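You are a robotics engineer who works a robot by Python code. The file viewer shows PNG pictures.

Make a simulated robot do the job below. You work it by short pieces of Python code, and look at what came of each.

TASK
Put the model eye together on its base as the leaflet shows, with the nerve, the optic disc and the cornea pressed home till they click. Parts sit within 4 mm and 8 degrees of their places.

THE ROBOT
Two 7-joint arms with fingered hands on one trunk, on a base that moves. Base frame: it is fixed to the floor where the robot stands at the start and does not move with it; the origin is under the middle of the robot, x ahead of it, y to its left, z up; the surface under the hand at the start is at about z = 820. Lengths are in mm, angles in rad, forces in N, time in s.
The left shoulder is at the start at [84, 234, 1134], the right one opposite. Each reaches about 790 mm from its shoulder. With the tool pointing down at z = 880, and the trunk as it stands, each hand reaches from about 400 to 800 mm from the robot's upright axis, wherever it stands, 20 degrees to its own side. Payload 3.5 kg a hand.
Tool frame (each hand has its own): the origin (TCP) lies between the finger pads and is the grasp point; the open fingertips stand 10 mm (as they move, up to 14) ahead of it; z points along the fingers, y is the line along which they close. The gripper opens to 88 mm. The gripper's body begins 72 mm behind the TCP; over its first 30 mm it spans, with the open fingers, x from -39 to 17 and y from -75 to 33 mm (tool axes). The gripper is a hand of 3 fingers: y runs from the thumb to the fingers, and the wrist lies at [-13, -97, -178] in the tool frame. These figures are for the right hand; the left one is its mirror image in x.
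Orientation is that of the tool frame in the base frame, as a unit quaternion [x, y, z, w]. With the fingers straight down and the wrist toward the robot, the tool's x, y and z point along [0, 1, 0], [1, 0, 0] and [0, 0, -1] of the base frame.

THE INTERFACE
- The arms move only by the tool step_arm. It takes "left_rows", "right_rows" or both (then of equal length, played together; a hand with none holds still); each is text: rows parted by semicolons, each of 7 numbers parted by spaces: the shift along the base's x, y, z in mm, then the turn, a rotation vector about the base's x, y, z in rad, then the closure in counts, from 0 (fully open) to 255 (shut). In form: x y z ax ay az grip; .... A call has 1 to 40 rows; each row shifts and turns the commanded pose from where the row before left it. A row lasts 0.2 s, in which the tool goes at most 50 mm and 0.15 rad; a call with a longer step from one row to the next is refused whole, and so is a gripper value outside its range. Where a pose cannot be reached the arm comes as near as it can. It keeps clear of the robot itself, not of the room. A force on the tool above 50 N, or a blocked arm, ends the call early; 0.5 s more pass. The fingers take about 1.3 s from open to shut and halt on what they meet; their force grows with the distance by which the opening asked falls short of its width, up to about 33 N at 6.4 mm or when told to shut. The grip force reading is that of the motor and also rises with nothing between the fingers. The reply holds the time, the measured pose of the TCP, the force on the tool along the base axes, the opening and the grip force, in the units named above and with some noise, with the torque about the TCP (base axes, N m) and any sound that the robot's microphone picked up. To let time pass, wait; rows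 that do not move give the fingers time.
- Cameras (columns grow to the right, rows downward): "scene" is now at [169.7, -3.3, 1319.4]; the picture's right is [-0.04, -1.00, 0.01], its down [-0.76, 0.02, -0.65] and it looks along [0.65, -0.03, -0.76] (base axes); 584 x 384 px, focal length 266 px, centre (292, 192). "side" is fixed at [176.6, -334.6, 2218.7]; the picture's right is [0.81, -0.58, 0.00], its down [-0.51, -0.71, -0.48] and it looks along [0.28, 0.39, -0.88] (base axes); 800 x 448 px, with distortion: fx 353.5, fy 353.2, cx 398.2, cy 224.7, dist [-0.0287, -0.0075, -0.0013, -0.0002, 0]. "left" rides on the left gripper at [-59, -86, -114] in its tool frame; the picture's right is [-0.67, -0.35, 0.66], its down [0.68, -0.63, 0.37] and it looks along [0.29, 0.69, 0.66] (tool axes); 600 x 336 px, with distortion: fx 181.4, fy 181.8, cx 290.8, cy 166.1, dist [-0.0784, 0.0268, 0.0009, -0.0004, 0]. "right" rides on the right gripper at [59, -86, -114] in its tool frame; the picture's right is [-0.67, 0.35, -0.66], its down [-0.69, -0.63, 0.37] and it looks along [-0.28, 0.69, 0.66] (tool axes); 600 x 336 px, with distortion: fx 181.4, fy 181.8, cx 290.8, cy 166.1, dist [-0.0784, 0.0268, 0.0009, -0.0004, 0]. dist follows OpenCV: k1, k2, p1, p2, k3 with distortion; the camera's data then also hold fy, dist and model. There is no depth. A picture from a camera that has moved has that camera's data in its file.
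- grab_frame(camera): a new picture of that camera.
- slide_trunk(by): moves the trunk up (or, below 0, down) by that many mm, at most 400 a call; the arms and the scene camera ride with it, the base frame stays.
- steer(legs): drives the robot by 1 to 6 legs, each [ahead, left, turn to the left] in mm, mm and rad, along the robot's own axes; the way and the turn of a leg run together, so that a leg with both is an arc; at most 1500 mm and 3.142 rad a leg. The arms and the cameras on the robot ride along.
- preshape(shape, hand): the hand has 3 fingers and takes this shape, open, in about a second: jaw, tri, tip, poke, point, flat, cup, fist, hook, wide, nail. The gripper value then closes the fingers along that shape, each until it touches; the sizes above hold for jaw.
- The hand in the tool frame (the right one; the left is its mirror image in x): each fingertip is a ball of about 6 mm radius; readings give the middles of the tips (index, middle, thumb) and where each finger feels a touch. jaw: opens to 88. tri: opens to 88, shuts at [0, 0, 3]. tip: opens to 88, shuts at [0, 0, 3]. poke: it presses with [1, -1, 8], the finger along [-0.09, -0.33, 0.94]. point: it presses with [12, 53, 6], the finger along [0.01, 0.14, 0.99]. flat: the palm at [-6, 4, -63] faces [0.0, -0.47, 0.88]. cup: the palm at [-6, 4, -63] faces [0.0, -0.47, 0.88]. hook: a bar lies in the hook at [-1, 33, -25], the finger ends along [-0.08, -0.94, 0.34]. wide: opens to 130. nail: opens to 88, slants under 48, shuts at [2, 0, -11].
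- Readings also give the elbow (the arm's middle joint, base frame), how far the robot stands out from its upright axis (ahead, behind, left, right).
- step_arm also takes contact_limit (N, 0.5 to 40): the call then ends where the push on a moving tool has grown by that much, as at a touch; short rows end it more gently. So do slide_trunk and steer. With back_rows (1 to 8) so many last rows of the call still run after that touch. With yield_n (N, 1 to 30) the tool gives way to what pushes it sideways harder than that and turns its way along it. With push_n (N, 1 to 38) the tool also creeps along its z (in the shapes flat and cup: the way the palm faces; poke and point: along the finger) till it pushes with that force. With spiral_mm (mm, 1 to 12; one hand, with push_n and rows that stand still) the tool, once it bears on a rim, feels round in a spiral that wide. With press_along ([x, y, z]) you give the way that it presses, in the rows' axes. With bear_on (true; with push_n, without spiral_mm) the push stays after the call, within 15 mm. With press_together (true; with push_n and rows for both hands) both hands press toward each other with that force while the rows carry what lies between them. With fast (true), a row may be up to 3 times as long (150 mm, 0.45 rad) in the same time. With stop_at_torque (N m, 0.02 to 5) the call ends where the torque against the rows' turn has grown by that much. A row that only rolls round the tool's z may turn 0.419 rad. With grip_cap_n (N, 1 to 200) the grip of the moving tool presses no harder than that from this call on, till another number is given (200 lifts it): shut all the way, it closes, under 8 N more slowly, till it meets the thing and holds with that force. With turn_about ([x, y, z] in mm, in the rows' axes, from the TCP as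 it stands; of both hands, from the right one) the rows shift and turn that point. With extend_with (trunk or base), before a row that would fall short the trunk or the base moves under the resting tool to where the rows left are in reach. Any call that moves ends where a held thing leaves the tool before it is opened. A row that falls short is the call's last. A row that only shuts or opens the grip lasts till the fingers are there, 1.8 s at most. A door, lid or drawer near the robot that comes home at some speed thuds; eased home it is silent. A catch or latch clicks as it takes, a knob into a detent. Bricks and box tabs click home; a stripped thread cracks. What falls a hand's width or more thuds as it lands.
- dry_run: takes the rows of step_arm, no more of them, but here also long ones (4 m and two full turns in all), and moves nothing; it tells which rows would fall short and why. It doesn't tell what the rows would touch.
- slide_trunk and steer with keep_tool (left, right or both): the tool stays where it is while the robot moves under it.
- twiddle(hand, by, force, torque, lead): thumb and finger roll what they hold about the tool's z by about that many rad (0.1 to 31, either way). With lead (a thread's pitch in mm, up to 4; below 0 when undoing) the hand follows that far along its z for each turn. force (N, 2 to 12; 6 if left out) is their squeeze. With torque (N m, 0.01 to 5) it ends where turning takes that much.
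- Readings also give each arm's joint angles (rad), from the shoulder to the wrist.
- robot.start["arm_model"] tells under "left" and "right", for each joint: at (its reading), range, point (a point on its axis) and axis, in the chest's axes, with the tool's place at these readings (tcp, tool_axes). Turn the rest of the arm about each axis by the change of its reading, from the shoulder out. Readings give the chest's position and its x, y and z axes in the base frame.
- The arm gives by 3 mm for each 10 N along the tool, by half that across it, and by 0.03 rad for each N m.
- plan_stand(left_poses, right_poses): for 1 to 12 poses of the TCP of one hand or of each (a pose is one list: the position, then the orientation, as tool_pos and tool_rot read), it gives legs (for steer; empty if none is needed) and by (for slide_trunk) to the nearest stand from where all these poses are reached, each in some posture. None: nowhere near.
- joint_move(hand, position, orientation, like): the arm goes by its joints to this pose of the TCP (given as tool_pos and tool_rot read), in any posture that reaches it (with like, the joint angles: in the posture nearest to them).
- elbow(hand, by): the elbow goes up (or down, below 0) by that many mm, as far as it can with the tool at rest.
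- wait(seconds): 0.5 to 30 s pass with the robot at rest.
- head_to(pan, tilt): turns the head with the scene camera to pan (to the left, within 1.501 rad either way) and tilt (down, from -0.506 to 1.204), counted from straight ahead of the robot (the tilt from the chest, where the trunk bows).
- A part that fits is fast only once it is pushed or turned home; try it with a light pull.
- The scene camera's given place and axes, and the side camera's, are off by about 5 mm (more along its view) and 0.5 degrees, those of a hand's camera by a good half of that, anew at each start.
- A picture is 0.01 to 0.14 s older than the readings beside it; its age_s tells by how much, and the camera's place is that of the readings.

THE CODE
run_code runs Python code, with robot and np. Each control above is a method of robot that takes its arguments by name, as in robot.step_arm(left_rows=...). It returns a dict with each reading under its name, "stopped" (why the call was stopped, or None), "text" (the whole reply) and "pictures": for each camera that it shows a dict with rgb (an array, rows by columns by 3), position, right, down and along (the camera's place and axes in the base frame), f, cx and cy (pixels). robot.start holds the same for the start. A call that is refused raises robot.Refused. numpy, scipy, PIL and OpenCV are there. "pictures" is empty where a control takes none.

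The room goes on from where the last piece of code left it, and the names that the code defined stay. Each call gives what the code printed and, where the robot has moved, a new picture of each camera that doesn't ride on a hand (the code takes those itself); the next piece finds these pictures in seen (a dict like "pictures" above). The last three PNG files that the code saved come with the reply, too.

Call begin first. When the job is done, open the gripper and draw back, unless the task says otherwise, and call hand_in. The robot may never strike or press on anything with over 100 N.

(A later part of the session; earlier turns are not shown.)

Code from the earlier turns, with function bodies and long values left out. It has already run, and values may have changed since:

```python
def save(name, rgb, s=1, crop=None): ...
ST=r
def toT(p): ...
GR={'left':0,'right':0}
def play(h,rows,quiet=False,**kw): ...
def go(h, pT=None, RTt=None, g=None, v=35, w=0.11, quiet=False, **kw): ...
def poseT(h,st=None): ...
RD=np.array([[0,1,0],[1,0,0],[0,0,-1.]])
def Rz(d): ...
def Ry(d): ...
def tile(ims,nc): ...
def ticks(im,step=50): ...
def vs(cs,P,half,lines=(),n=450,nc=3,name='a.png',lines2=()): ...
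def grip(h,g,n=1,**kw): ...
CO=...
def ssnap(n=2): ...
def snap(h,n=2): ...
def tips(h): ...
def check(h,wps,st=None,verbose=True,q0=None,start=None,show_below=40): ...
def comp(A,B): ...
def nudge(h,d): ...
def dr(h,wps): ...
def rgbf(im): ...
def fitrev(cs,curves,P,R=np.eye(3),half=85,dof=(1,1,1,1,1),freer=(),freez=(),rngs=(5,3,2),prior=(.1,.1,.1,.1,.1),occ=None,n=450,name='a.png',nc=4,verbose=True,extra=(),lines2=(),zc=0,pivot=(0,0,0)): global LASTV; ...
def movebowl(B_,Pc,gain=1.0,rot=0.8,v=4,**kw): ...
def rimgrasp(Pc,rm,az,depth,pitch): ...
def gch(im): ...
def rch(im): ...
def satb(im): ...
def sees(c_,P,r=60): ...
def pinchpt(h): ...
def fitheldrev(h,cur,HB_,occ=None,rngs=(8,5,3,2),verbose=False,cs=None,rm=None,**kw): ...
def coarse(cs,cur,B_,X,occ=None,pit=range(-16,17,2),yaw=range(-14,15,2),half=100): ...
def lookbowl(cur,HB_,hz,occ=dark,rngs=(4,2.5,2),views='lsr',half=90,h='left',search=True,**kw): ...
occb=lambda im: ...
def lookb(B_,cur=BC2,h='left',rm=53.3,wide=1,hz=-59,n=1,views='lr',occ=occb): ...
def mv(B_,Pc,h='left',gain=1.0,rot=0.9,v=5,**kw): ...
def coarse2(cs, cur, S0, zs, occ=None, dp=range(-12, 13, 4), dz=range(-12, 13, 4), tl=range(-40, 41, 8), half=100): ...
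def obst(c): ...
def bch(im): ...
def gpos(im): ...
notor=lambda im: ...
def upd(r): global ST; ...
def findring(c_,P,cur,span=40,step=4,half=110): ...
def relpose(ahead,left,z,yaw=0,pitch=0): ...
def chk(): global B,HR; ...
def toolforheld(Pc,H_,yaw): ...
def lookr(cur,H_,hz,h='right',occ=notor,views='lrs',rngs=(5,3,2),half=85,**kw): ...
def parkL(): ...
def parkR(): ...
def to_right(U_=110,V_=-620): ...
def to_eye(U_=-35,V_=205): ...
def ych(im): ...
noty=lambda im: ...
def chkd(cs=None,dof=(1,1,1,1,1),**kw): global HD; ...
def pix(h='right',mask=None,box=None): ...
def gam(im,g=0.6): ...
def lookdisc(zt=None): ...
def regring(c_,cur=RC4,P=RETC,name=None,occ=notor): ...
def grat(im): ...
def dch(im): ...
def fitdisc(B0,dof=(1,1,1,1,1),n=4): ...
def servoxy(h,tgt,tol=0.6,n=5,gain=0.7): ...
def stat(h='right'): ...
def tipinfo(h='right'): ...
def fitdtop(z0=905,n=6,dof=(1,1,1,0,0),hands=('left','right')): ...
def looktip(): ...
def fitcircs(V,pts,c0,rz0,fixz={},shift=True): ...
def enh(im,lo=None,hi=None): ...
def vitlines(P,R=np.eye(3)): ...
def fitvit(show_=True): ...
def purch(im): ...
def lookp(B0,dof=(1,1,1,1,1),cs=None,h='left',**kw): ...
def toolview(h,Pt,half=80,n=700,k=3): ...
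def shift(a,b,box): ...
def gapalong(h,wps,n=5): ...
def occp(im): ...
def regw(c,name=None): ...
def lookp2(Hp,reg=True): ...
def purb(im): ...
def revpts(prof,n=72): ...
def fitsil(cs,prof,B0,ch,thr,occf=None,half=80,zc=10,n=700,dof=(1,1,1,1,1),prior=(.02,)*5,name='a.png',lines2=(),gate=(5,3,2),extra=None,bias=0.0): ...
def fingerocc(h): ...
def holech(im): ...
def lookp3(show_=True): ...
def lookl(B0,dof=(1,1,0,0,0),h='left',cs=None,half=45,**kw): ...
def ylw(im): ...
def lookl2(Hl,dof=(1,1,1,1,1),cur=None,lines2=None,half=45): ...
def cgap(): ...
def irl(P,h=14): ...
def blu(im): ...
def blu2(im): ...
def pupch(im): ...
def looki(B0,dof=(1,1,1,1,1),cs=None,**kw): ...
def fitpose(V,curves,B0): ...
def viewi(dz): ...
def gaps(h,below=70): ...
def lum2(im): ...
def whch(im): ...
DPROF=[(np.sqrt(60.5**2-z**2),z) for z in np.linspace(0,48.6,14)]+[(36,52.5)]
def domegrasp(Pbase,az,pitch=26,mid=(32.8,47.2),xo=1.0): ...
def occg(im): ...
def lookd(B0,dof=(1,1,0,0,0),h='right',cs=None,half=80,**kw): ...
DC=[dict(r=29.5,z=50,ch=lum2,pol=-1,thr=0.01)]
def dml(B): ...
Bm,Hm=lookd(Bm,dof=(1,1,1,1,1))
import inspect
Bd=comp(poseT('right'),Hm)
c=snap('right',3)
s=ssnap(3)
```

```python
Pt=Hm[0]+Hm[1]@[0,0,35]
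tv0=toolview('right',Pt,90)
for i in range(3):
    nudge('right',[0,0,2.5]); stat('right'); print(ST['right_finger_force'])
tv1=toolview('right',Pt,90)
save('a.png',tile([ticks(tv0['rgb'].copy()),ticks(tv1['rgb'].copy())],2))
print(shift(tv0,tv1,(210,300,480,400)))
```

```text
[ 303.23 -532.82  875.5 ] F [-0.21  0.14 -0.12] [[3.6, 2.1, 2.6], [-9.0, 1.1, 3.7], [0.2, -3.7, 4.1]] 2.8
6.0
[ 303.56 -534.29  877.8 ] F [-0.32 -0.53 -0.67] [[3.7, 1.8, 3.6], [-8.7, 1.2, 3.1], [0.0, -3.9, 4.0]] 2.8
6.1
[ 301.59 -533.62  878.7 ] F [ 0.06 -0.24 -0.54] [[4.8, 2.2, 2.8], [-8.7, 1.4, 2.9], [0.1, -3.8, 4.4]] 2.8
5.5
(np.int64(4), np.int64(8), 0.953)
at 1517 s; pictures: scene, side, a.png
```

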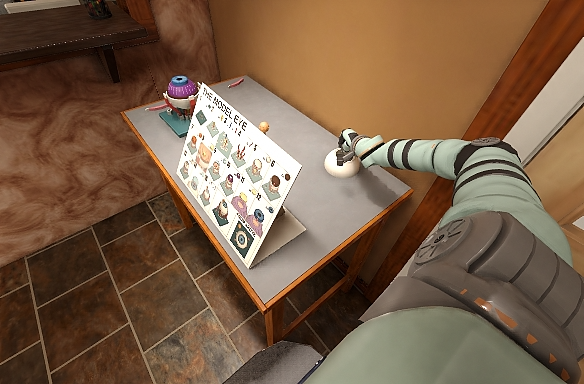

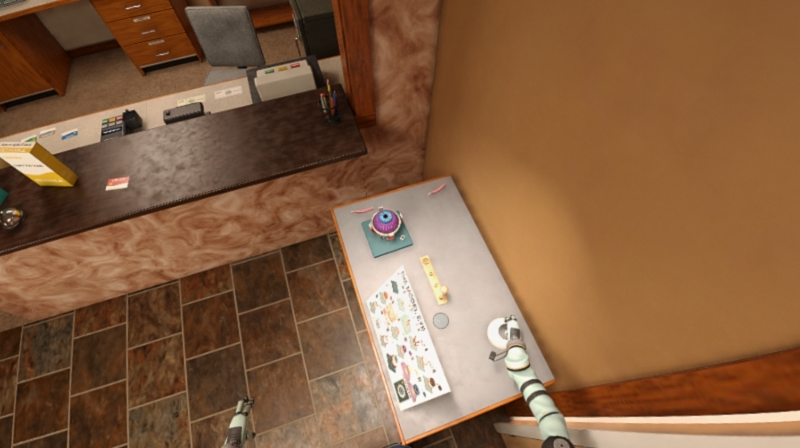

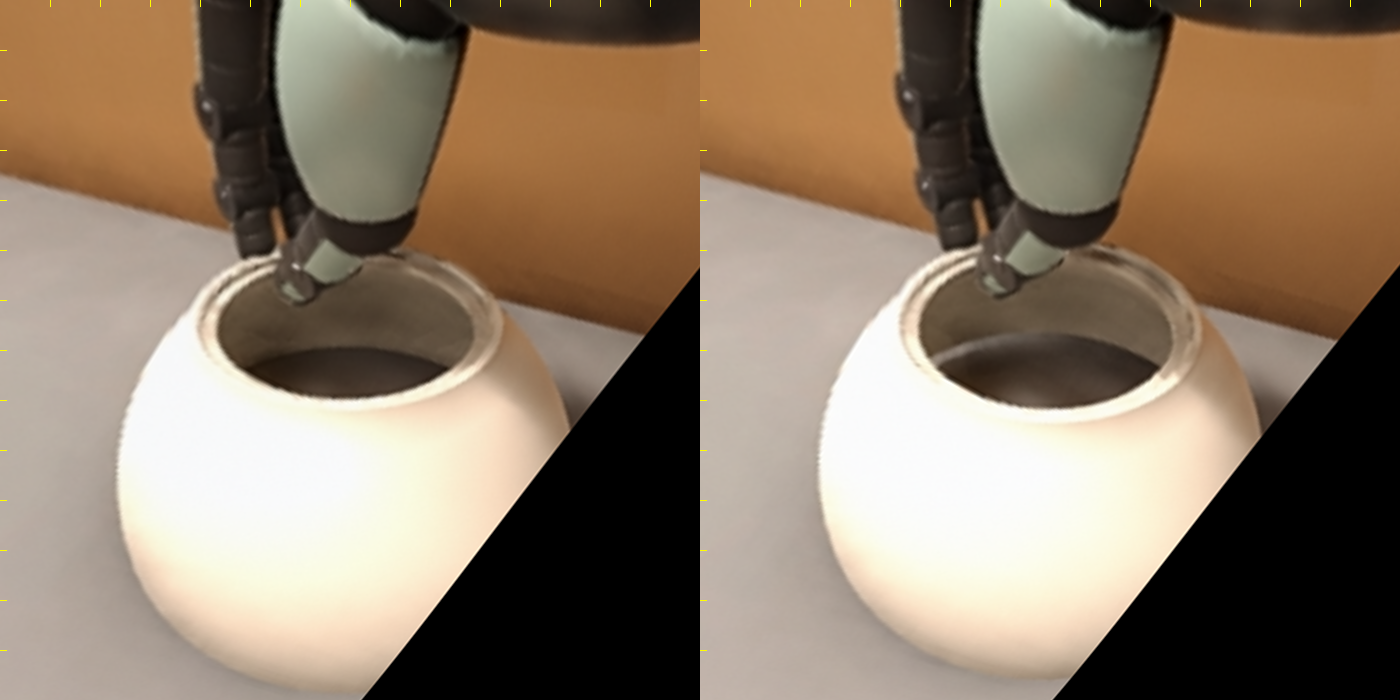

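```python
for i in range(3):
    nudge('right',[0,0,-2.0]); stat('right')
grip('right',175,2); stat('right')
p,R=poseT('right'); print([np.round(t-Bd[0],1) for t in tips('right')])
```

```text
[ 301.8  -533.97  876.5 ] F [0.02 0.42 0.13] [[4.4, 1.2, 3.4], [-9.6, 1.5, 2.2], [0.1, -4.2, 4.0]] 2.8
[ 303.37 -532.57  876.  ] F [-0.36  0.17 -0.43] [[4.1, 2.0, 2.6], [-8.7, 0.7, 2.6], [0.0, -4.4, 5.0]] 2.8
[ 302.59 -533.84  874.8 ] F [ 0.19  0.31 -0.11] [[4.3, 2.8, 3.6], [-9.5, 1.3, 3.1], [0.4, -3.9, 4.2]] 2.8
[ 302.62 -533.94  875.  ] F [-0.13 -0.06 -0.28] None 26.9
[array([22.5, 47.1, 60.7]), array([34.2, 38.8, 58.8]), array([ 8.7, 13.8, 44.4])]
at 1520 s; pictures: scene, side
```

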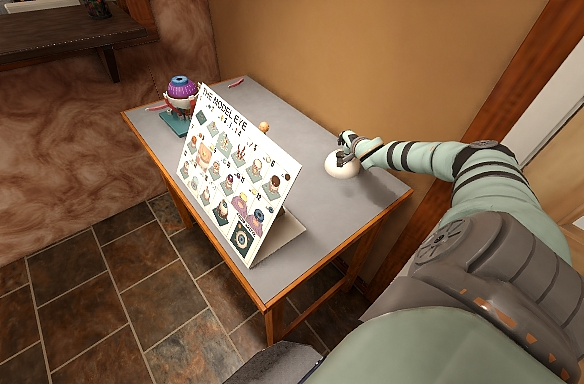

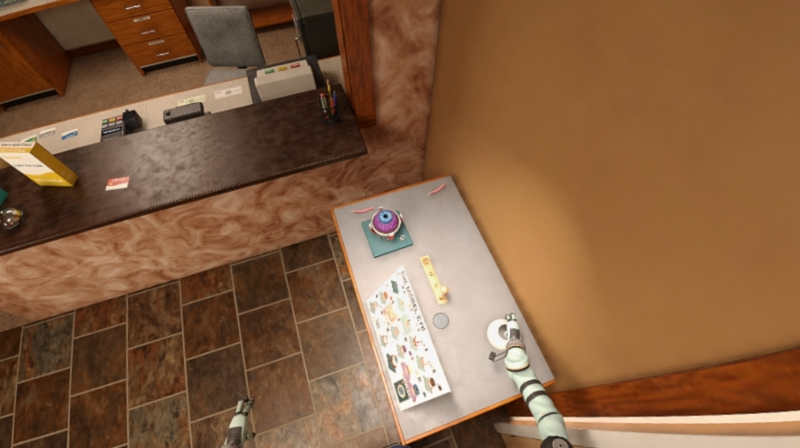

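```python
p,R=poseT('right')
go('right',p+[0,0,30],R,v=10,quiet=True)
Pd=np.array([741.5,-144,820])
R2=Rz(65)@Ry(-52)@RD
wps=[(Pd+[0,0,95]+Rz(65)@[10,0,0],R2)]
check('right',wps); dr('right',wps)
```

```text
[ 746. -135.  915.] ik 0.001 {} elb [ 617. -565. 1094.] q [ 0.03  1.13 -0.38  1.27 -1.13 -0.65  2.78]
every row is in reach
at 1522 s; pictures: scene, side
```

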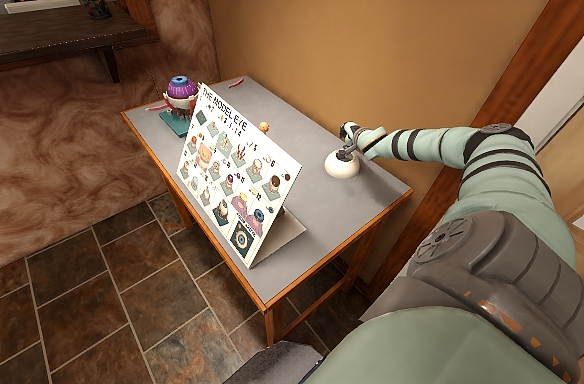

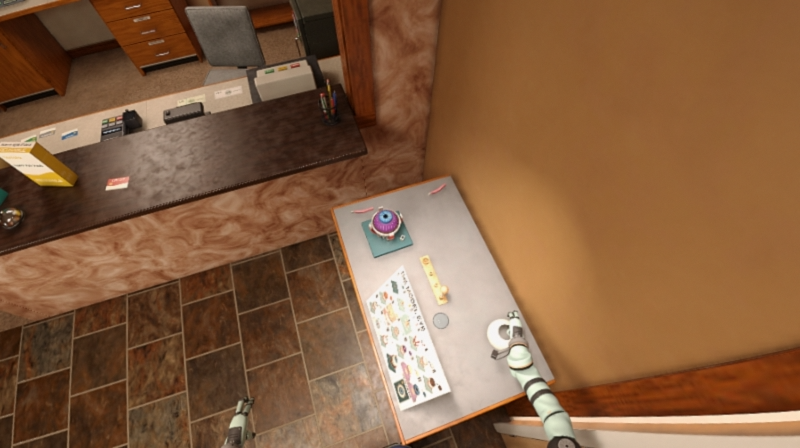

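```python
go('right',*wps[0],g=255,v=10,w=0.06,quiet=True)
c1=snap('right',4)
go('right',wps[0][0]+[0,0,-15],R2,v=8,quiet=True)
c2=snap('right',4); print(c2['position'],poseT('right')[0])
V=vs([c1,c2],Pd+[0,0,45],55,n=750,nc=2)
save('b.png',c2['rgb'])
```

```text
[ 632.79 -239.58  902.1 ] [ 745.63 -133.51  900.1 ]
at 1525 s; pictures: scene, side, a.png, b.png
```

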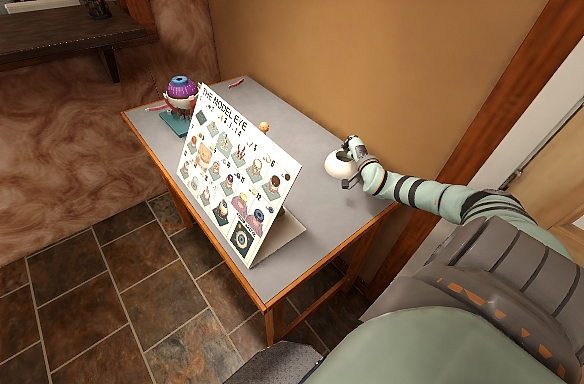

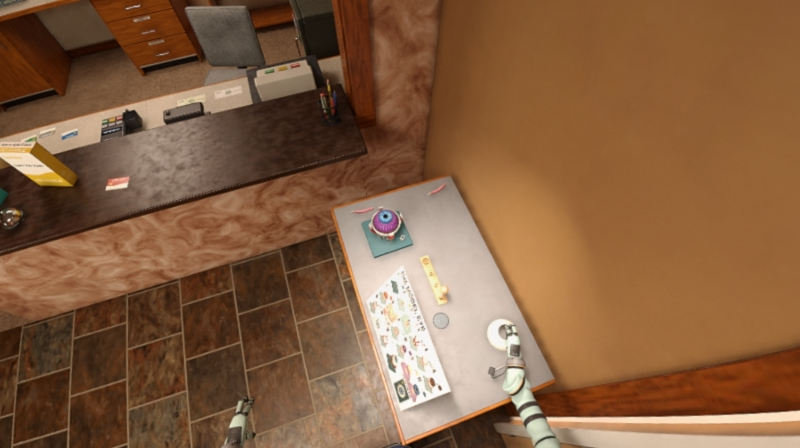

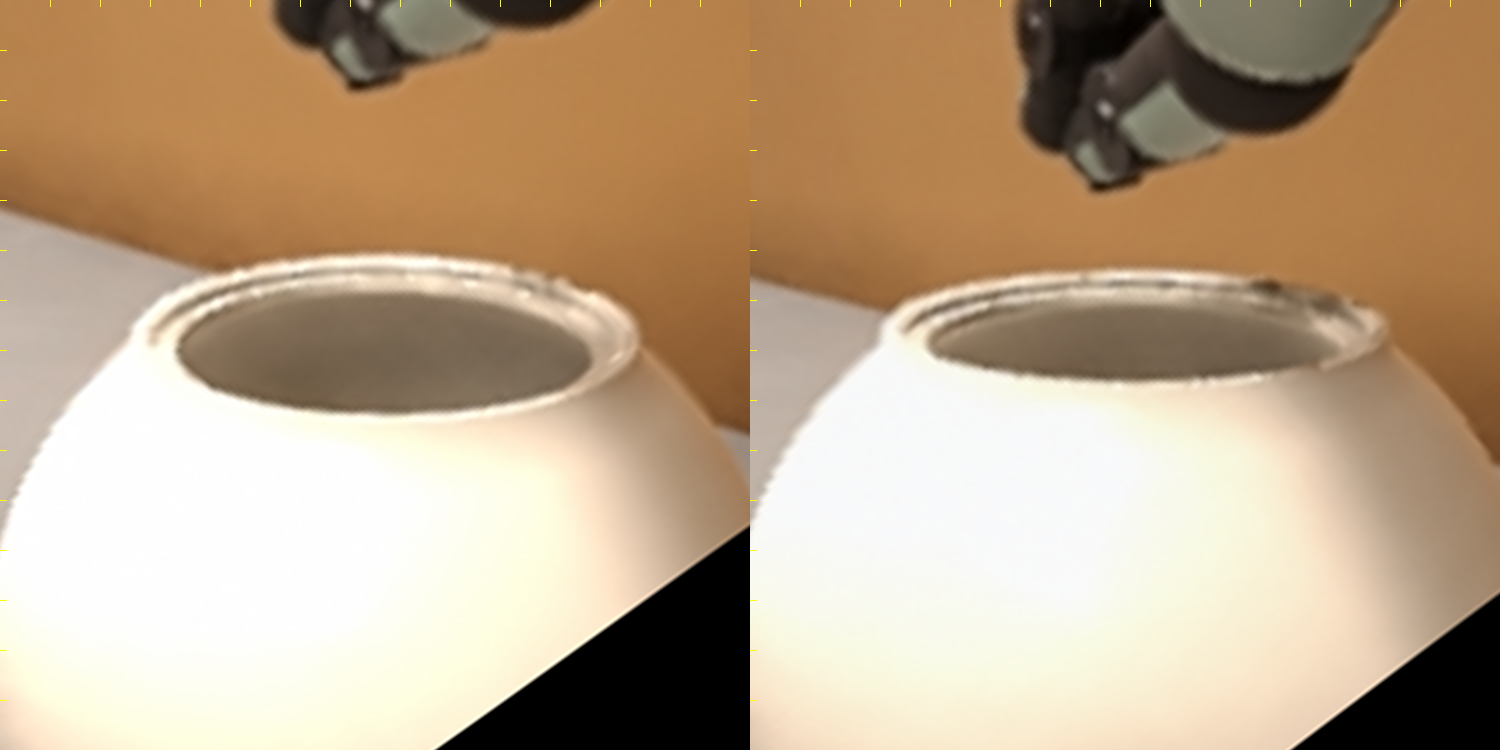

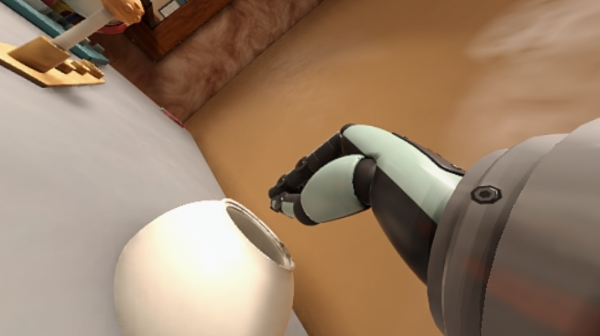

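```python
Rc=Rz(60)@RD
wps=[(wps[0][0]+[0,0,10],R2),(Pd+[0,0,100],Rc)]
check('right',wps+[(Pd+[0,0,55],Rc)]); dr('right',wps+[(Pd+[0,0,55],Rc)])
for w_ in wps: go('right',*w_,v=12,w=0.07,quiet=True)
grip('right',32,2); print(ST['right_opening'],ST['right_fingertips'])
go('right',Pd+[0,0,68],Rc,v=10,quiet=True)
Bd,Hd=lookd((Pd,np.eye(3)))
```

```text
[ 746. -135.  925.] ik 0.000 {} elb [ 622. -569. 1102.] q [ 0.01  1.17 -0.38  1.31 -1.06 -0.66  2.74]
[ 742. -144.  920.] ik 0.001 {} elb [ 628. -466. 1256.] q [ 1.05  1.55 -1.65  1.24  1.56 -0.44  0.86]
[ 742. -144.  875.] ik 0.002 {} elb [ 622. -451. 1228.] q [ 0.98  1.45 -1.67  1.14  1.51 -0.34  0.87]
every row is in reach
78.3 [[4.7, 41.7, 5.2], [-8.7, 43.5, 2.8], [-1.0, -45.2, 2.0]]
Traceback (most recent call last):
  File "code355", line 7, in <module>
    Bd,Hd=lookd((Pd,np.eye(3)))
          ~~~~~^^^^^^^^^^^^^^^^
  File "code345", line 12, in lookd
    B_=fitrev(cs,DC,*B0,dof=dof,half=half,n=750,zc=30,rngs=(4,3,2),prior=(.05,)*5,occ=occg,lines2=[circ(t,6) for t in tips(h)]+dml(B0),**kw)
  File "code68", line 4, in corr
    d=_corr(c,x)
  File "code31", line 6, in corr
    c=dict(c); p_,R_=c['tool']; Rg=Rc(c); c['position']=(1-WB)*c['position']+WB*(p_+R_@CO[h][0])
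                                   ~~^^^
TypeError: 'numpy.ndarray' object is not callable
at 1533 s; pictures: scene, side
```

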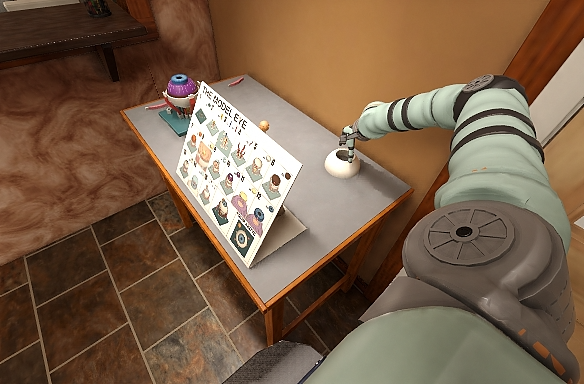

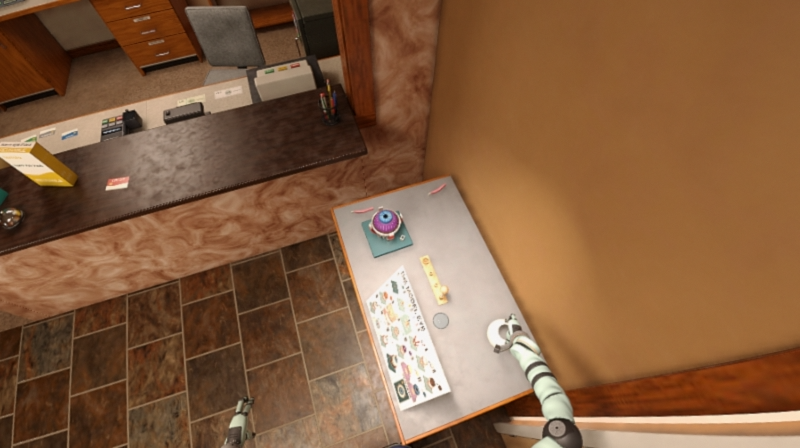

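```python
Rcol=Rc.copy()
import types, dis
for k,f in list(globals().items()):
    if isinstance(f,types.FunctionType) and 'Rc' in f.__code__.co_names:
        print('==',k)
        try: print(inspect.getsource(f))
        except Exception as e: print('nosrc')
import linecache
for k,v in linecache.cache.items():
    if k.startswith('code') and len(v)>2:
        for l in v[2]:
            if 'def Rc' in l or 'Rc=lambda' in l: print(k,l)
print(CO)
```

```text
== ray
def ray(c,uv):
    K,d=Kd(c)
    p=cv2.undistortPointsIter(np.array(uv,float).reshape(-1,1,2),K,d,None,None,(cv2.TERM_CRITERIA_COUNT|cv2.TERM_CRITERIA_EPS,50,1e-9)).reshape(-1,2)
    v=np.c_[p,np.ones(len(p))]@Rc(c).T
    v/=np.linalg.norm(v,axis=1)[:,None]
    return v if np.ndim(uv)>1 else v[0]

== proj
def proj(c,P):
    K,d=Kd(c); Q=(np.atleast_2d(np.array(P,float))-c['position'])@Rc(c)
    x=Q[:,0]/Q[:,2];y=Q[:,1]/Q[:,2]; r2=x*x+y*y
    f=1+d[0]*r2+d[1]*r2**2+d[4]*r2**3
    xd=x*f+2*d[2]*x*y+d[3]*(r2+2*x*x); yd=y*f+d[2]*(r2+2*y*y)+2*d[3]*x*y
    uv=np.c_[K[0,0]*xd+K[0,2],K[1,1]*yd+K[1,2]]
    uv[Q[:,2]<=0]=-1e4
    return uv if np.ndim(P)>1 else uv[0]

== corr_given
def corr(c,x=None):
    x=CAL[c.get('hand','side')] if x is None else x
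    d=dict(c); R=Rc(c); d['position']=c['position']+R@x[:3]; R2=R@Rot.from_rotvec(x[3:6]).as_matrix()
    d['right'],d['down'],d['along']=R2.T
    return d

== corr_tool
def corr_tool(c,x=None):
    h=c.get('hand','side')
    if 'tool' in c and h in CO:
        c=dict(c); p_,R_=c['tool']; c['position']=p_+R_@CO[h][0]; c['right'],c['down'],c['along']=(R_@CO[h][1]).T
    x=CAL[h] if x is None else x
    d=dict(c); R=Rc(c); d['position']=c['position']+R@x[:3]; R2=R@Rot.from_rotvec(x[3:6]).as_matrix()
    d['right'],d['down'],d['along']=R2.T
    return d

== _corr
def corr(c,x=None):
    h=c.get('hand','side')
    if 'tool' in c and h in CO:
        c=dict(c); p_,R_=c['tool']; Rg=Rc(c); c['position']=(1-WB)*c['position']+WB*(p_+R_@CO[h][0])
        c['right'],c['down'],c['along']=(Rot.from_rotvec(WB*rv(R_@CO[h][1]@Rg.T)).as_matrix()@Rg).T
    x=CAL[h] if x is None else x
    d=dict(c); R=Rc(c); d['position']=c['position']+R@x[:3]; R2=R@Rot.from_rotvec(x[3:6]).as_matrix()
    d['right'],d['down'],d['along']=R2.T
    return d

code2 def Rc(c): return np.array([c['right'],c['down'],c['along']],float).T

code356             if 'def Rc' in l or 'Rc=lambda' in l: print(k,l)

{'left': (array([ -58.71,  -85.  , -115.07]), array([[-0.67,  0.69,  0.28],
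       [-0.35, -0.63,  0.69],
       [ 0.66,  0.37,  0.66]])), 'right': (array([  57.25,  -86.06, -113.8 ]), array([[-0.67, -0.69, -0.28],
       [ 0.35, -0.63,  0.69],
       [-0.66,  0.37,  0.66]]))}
at 1533 s; pictures: none, as the robot has not moved
```

```python
def Rc(c): return np.array([c['right'],c['down'],c['along']],float).T
FUNCS={k:f for k,f in globals().items() if isinstance(f,types.FunctionType)}
def fixf():
    for k,f in FUNCS.items():
        if not callable(globals().get(k)): globals()[k]=f; print('restored',k)
Bd,Hd=lookd((Pd,np.eye(3)))
```

```text
fit [ 742.32 -142.86  820.  ] axis deg [0. 0.] r [np.float64(29.5)] z [np.float64(50.0)] med px 0.16 n [63]
  in tool [-0.64  3.23 68.8 ] [ 0.  0. -1.] tips in part [[38.8, 63.6], [41.1, 66.0], [48.4, 66.8]] None
at 1533 s; pictures: a.png
```

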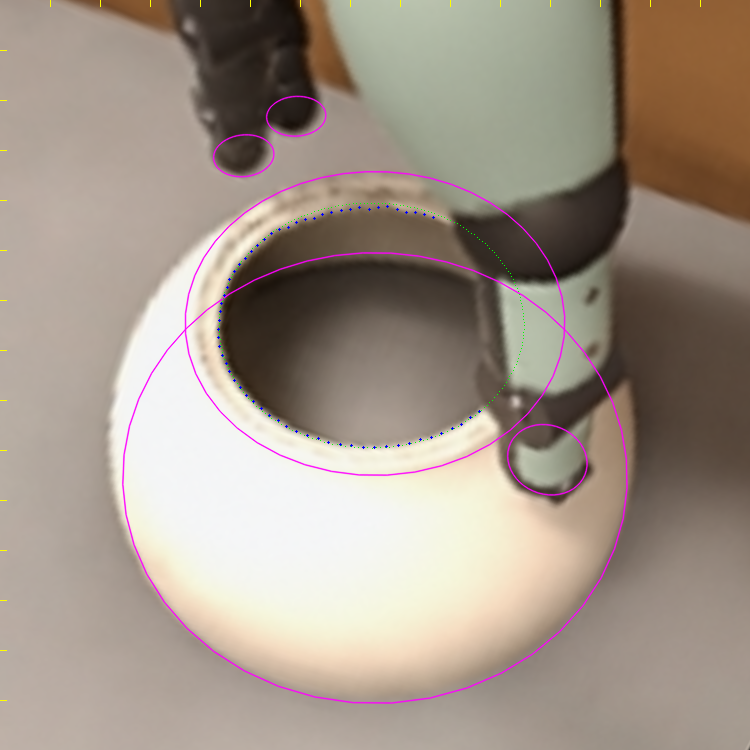

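```python
Pd=Bd[0].copy()
def cgo(z,R=None,off=(-1.3,-0.8)):
    R=Rcol if R is None else R
    return go('right',Pd+[0,0,z]-R@[off[0],off[1],0],R,v=5,quiet=True)
cgo(62); Bd,Hd=lookd((Pd,np.eye(3))); Pd=Bd[0].copy(); print(ST['right_fingertips'],ST['right_opening'])
cgo(58)
for i in range(6):
    nudge('right',[0,0,-1.2]); print(poseT('right')[0]-Pd,toT(ST['right_mean force']),ST.get('right_touch'),ST['right_fingertips'])
    if ST.get('right_touch') and toT(ST['right_mean force'])[2]>1.2: break
Bd,Hd=lookd((Pd,np.eye(3)))
```

```text
fit [ 743.54 -142.21  820.  ] axis deg [0. 0.] r [np.float64(29.5)] z [np.float64(50.0)] med px 0.12 n [58]
  in tool [-3.07 -1.35 61.5 ] [ 0.  0. -1.] tips in part [[43.7, 56.3], [45.2, 58.7], [43.9, 59.5]] None
[[4.7, 41.7, 5.2], [-8.7, 43.5, 2.8], [-1.0, -45.2, 2.0]] 78.3
[ 1.25  1.99 57.2 ] [-0.06 -0.07  0.12] None [[4.7, 41.7, 5.2], [-8.7, 43.5, 2.8], [-1.0, -45.2, 2.0]]
[ 0.11  0.19 56.6 ] [ 0.5  -0.03 -0.08] None [[4.7, 41.7, 5.2], [-8.7, 43.5, 2.8], [-1.0, -45.2, 2.0]]
[ 0.35  1.52 55.2 ] [0.09 0.29 0.13] None [[4.7, 41.7, 5.2], [-8.7, 43.5, 2.8], [-1.0, -45.2, 2.0]]
[ 0.44  1.23 53.3 ] [-0.11 -0.23 -0.15] None [[4.7, 41.7, 5.2], [-8.7, 43.5, 2.8], [-1.0, -45.2, 2.0]]
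[-0.25  0.71 52.2 ] [-0.29  0.08  0.18] None [[4.7, 41.7, 5.2], [-8.7, 43.5, 2.8], [-1.0, -45.2, 2.0]]
[-1.77  1.62 51.6 ] [ 0.59 -0.23  0.77] None [[4.9, 44.8, 2.1], [-8.7, 43.5, 2.8], [-0.3, -45.7, 1.9]]
fit [ 741.97 -142.3   820.  ] axis deg [0. 0.] r [np.float64(29.5)] z [np.float64(50.0)] med px 0.11 n [53]
  in tool [-0.93 -1.43 51.6 ] [-0.  0. -1.] tips in part [[46.6, 49.5], [45.5, 48.9], [44.3, 49.7]] None
at 1539 s; pictures: scene, side, a.png
```

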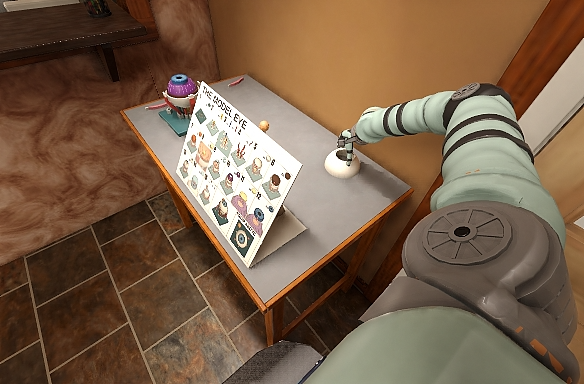

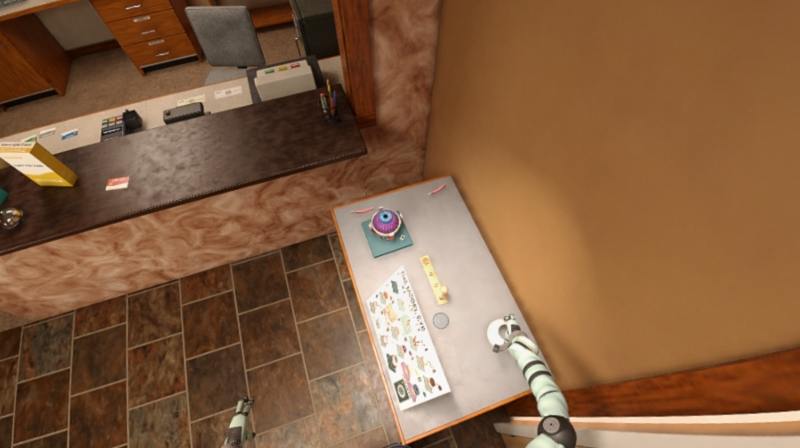

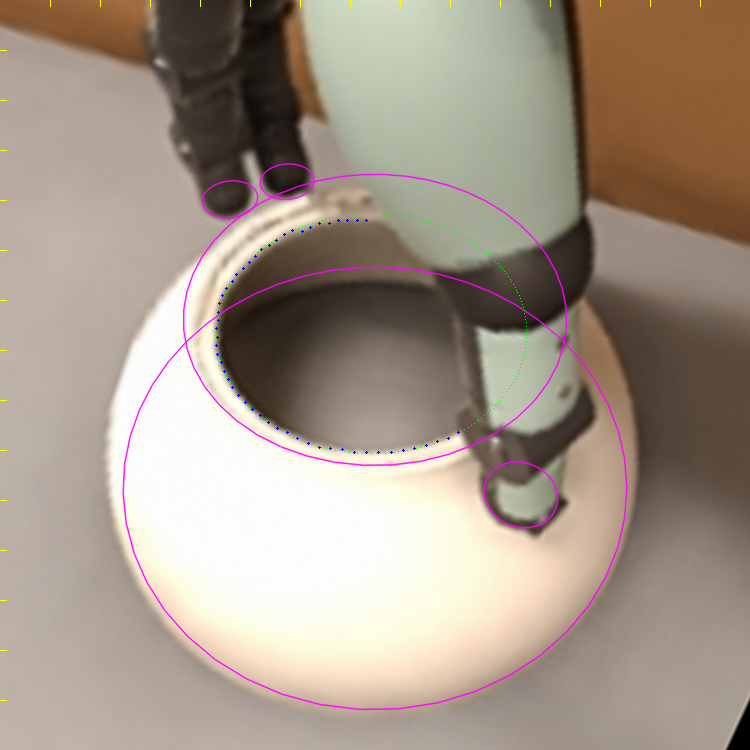

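```python
nudge('right',[0,0,1.5])
grip('right',120,2,grip_cap_n=7); stat('right'); print(ST['right_finger_force'],ST['right_fingertips'])
Bd,Hd=lookd((Pd,np.eye(3)))
```

```text
[ 287.09 -558.    873.4 ] F [-0.23 -0.16  1.4 ] [[4.2, 35.4, 5.5], [-9.5, 34.6, 6.1], [0.0, -35.6, 5.1]] 66.3
5.1 [[5.2, 38.9, 3.4], [-9.5, 38.7, 3.1], [-0.6, -39.5, 3.4]]
fit [ 745.12 -140.64  820.  ] axis deg [0. 0.] r [np.float64(29.5)] z [np.float64(50.0)] med px 0.13 n [54]
  in tool [-2.16  0.97 53.4 ] [ 0.  0. -1.] tips in part [[38.6, 50.0], [38.4, 50.3], [40.5, 50.0]] [[4.2, 35.4, 5.5], [-9.5, 34.6, 6.1], [0.0, -35.6, 5.1]]
at 1541 s; pictures: scene, side, a.png
```

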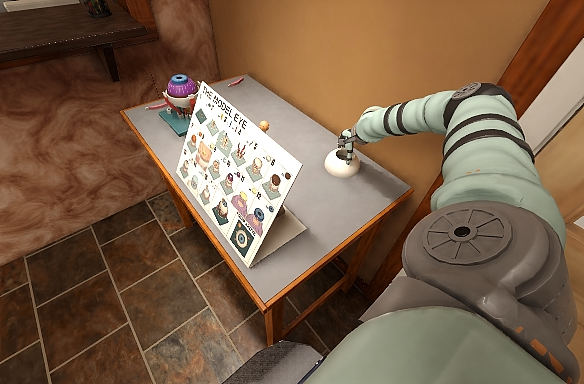

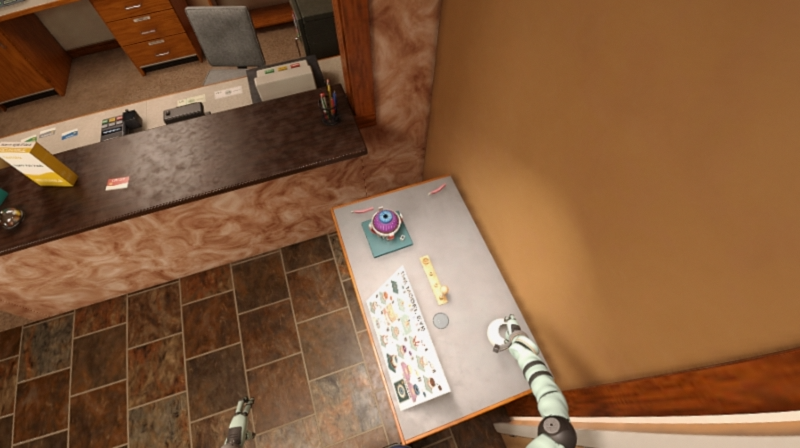

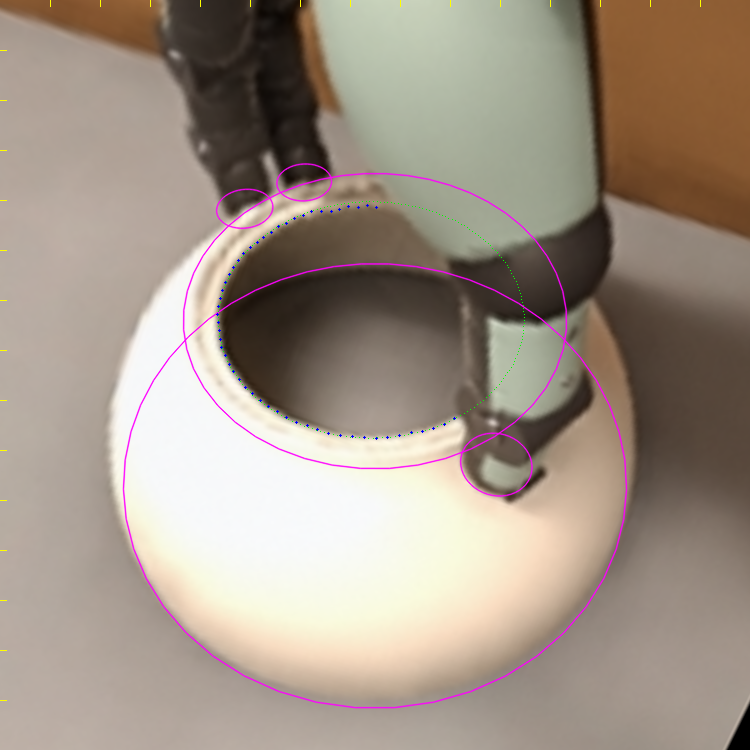

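```python
Pt=np.array([0,0,10.])
tv0=toolview('right',Pt,70)
for i in range(4):
    nudge('right',[0,0,1.5]); stat('right'); print(ST['right_finger_force'],ST['right_fingertips'])
tv1=toolview('right',Pt,70)
save('a.png',tile([ticks(tv0['rgb'].copy()),ticks(tv1['rgb'].copy())],2))
print(shift(tv0,tv1,(130,300,400,460)))
```

```text
[ 288.51 -557.9   874.5 ] F [-0.52 -0.07  0.04] [[4.4, 35.1, 4.6], [-9.2, 34.8, 6.8], [0.1, -35.9, 4.3]] 66.0
5.2 [[5.2, 38.9, 3.4], [-9.5, 38.7, 3.1], [-0.6, -39.5, 3.4]]
[ 288.73 -558.98  875.3 ] F [-0.2  -0.16 -0.72] [[4.1, 35.4, 4.7], [-8.6, 34.5, 5.2], [-0.8, -34.3, 5.0]] 67.6
7.1 [[4.6, 37.5, 3.8], [-9.8, 38.6, 4.0], [0.4, -38.9, 2.6]]
[ 287.76 -559.58  877.  ] F [-0.02  0.41  1.52] [[3.7, 34.0, 5.1], [-7.9, 33.3, 5.9], [0.2, -34.9, 5.8]] 62.1
5.6 [[4.8, 36.7, 2.4], [-10.4, 37.6, 3.8], [-0.3, -38.0, 1.9]]
[ 288.94 -558.29  880.2 ] F [-0.17 -0.13  3.17] [[1.7, 33.7, 8.6], [-6.0, 34.0, 8.6], [-2.6, -35.2, 9.6]] 53.7
6.7 [[4.8, 32.2, 2.7], [-9.2, 33.2, 2.5], [0.0, -33.4, 3.2]]
(np.int64(8), np.int64(25), 0.997)
at 1544 s; pictures: scene, side, a.png
```

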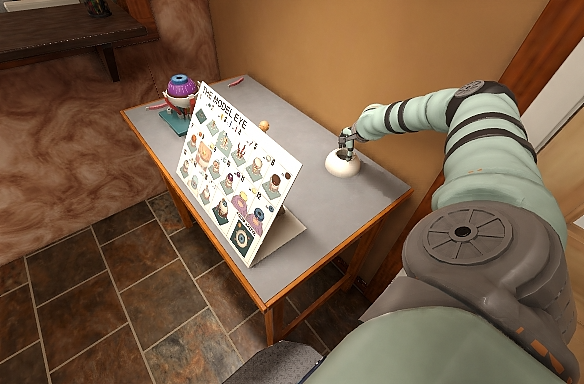

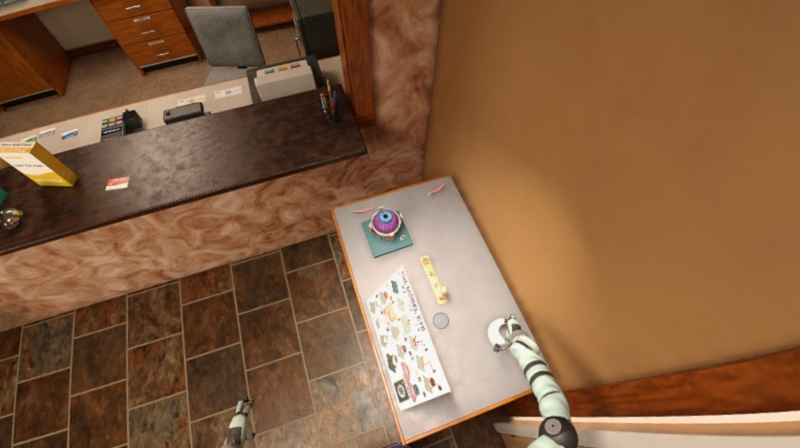

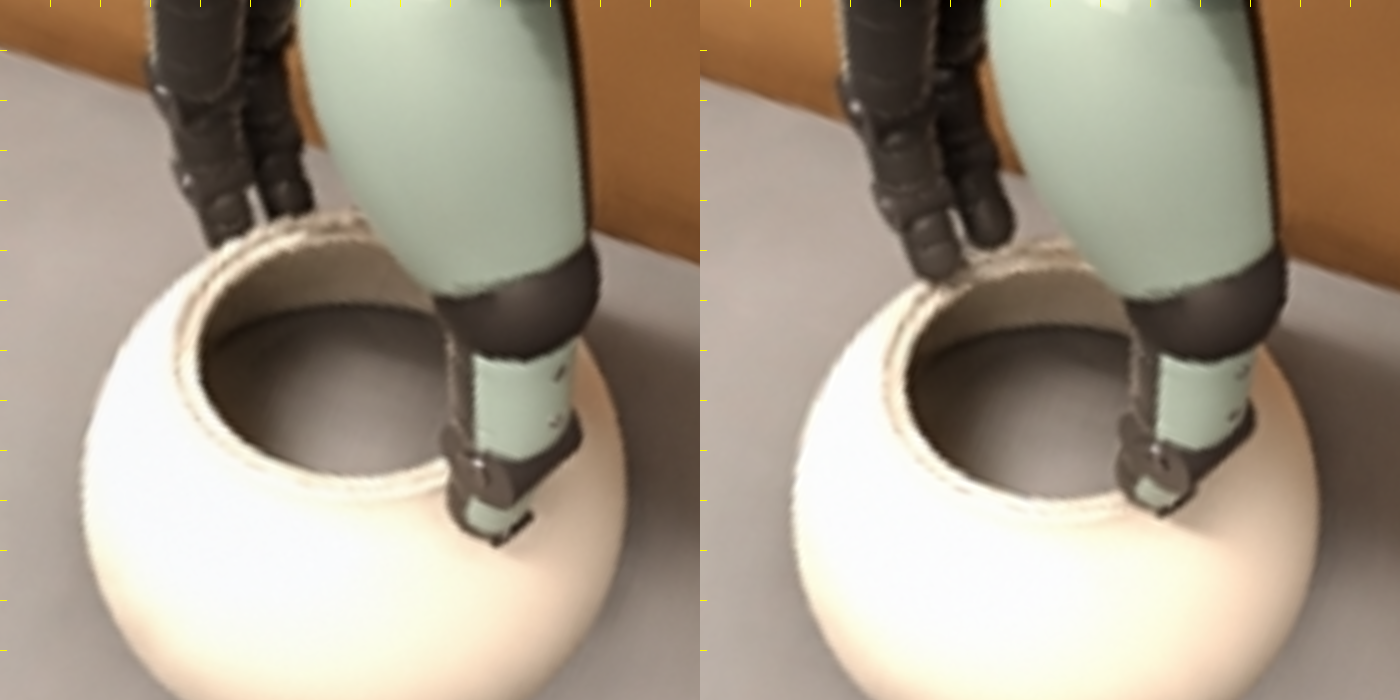

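```python
grip('right',40,1)
go('right',Pd+[0,0,100],Rcol,v=15,quiet=True)
upd(robot.preshape(shape='wide',hand='right')); GR['right']=0
print(ST['right_opening'],ST['right_fingertips'])
c=snap('right',3); s=ssnap(3)
Bd,Hd=lookd((Pd,np.eye(3)),cs=[c]); Pd=Bd[0].copy()
vs([c,s],Pd+[0,0,90],120,n=700,nc=2,name='b.png')
```

```text
129.6 [[4.4, 69.7, -12.2], [-9.0, 70.1, -9.5], [0.5, -71.4, -12.3]]
fit [ 745.96 -141.99  820.  ] axis deg [0. 0.] r [np.float64(29.5)] z [np.float64(50.0)] med px 0.23 n [90]
  in tool [ -1.95   2.45 100.2 ] [ 0.  0. -1.] tips in part [[67.6, 112.4], [68.0, 109.7], [73.9, 112.5]] None
at 1547 s; pictures: scene, side, a.png, b.png
```

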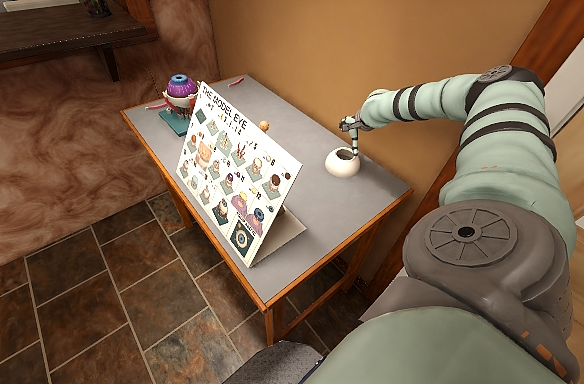

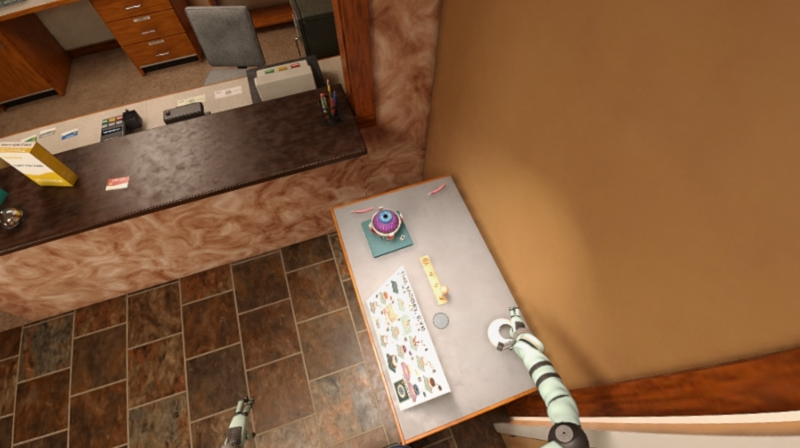

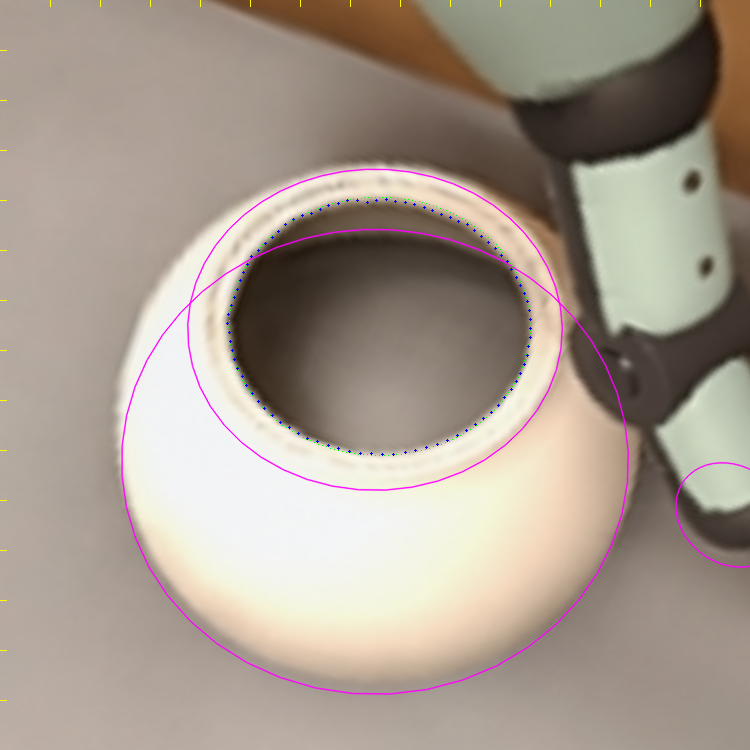

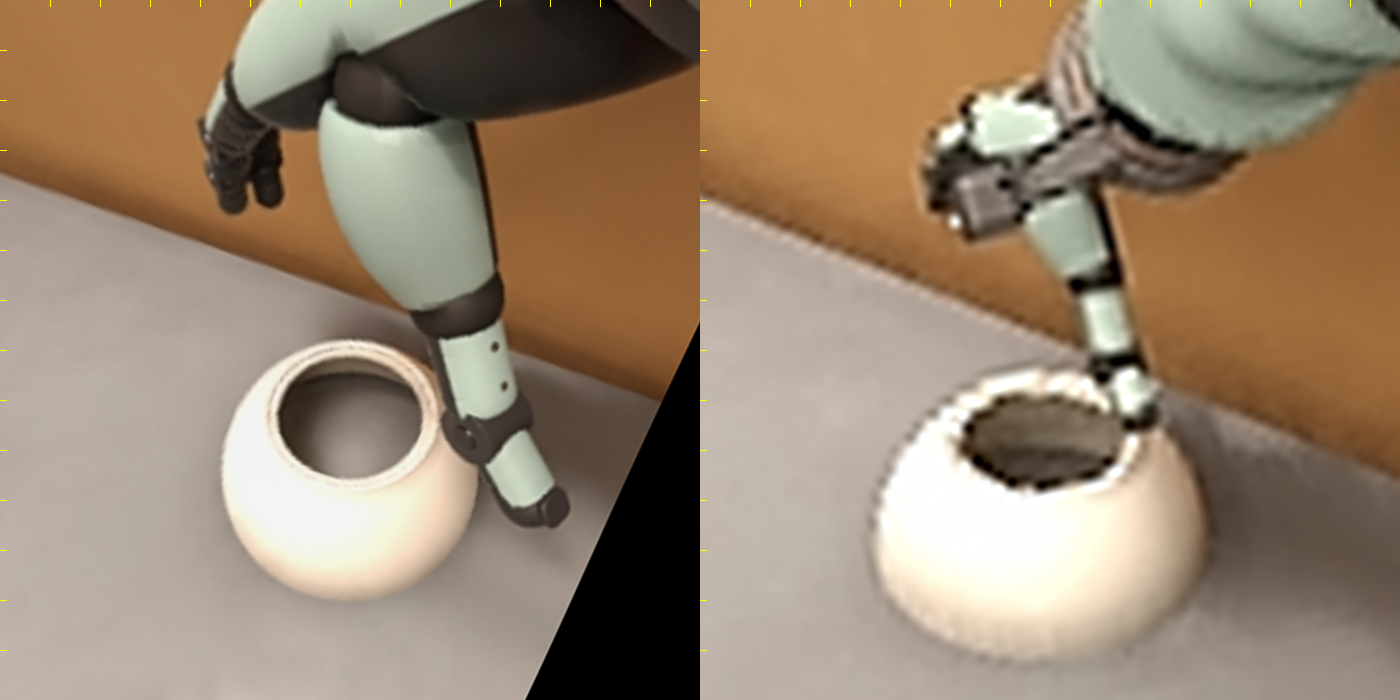

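```python
upd(robot.preshape(shape='jaw',hand='right')); GR['right']=0
grip('right',175,1)
pg,Rg=domegrasp(Pd,60,26,mid=(32.8,49.3))
wps=[(pg+[0,0,35],Rg),(pg+[0,0,16],Rg)]
check('right',wps)
go('right',*wps[0],v=12,w=0.07,quiet=True); go('right',*wps[1],v=8,quiet=True)
Bd,Hd=lookd((Pd,np.eye(3))); print(ST['right_fingertips'])
Pd=Bd[0].copy(); pg,Rg=domegrasp(Pd,60,26,mid=(32.8,49.3))
go('right',pg,Rg,v=5,quiet=True); stat('right')
Bd,Hd=lookd((Pd,np.eye(3))); print(Hm[0])
```

```text
[ 761. -114.  907.] ik 0.001 {} elb [ 636. -500. 1184.] q [ 0.48  1.43 -0.99  1.26 -0.01 -0.44  2.1 ]
[ 761. -114.  888.] ik 0.000 {} elb [ 632. -497. 1168.] q [ 0.46  1.38 -0.96  1.21 -0.08 -0.42  2.13]
fit [ 747.11 -142.01  820.  ] axis deg [0. 0.] r [np.float64(29.5)] z [np.float64(50.0)] med px 0.7 n [87]
  in tool [ -1.1  -59.06  47.43] [ 0.    0.44 -0.9 ] tips in part [[51.8, 74.7], [51.8, 74.9], [15.2, 57.1]] None
[[4.7, 20.2, 3.3], [-8.6, 20.0, 3.0], [-0.1, -20.2, 3.0]]
[ 305.56 -531.51  871.1 ] F [ 0.12 -0.07  0.2 ] None 27.4
fit [ 747.36 -140.88  820.  ] axis deg [0. 0.] r [np.float64(29.5)] z [np.float64(50.0)] med px 0.39 n [76]
  in tool [ -1.58 -49.73  32.49] [-0.    0.44 -0.9 ] tips in part [[50.3, 57.0], [50.1, 57.2], [13.6, 39.5]] None
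[  1.35 -52.79  31.89]
at 1555 s; pictures: scene, side, a.png
```

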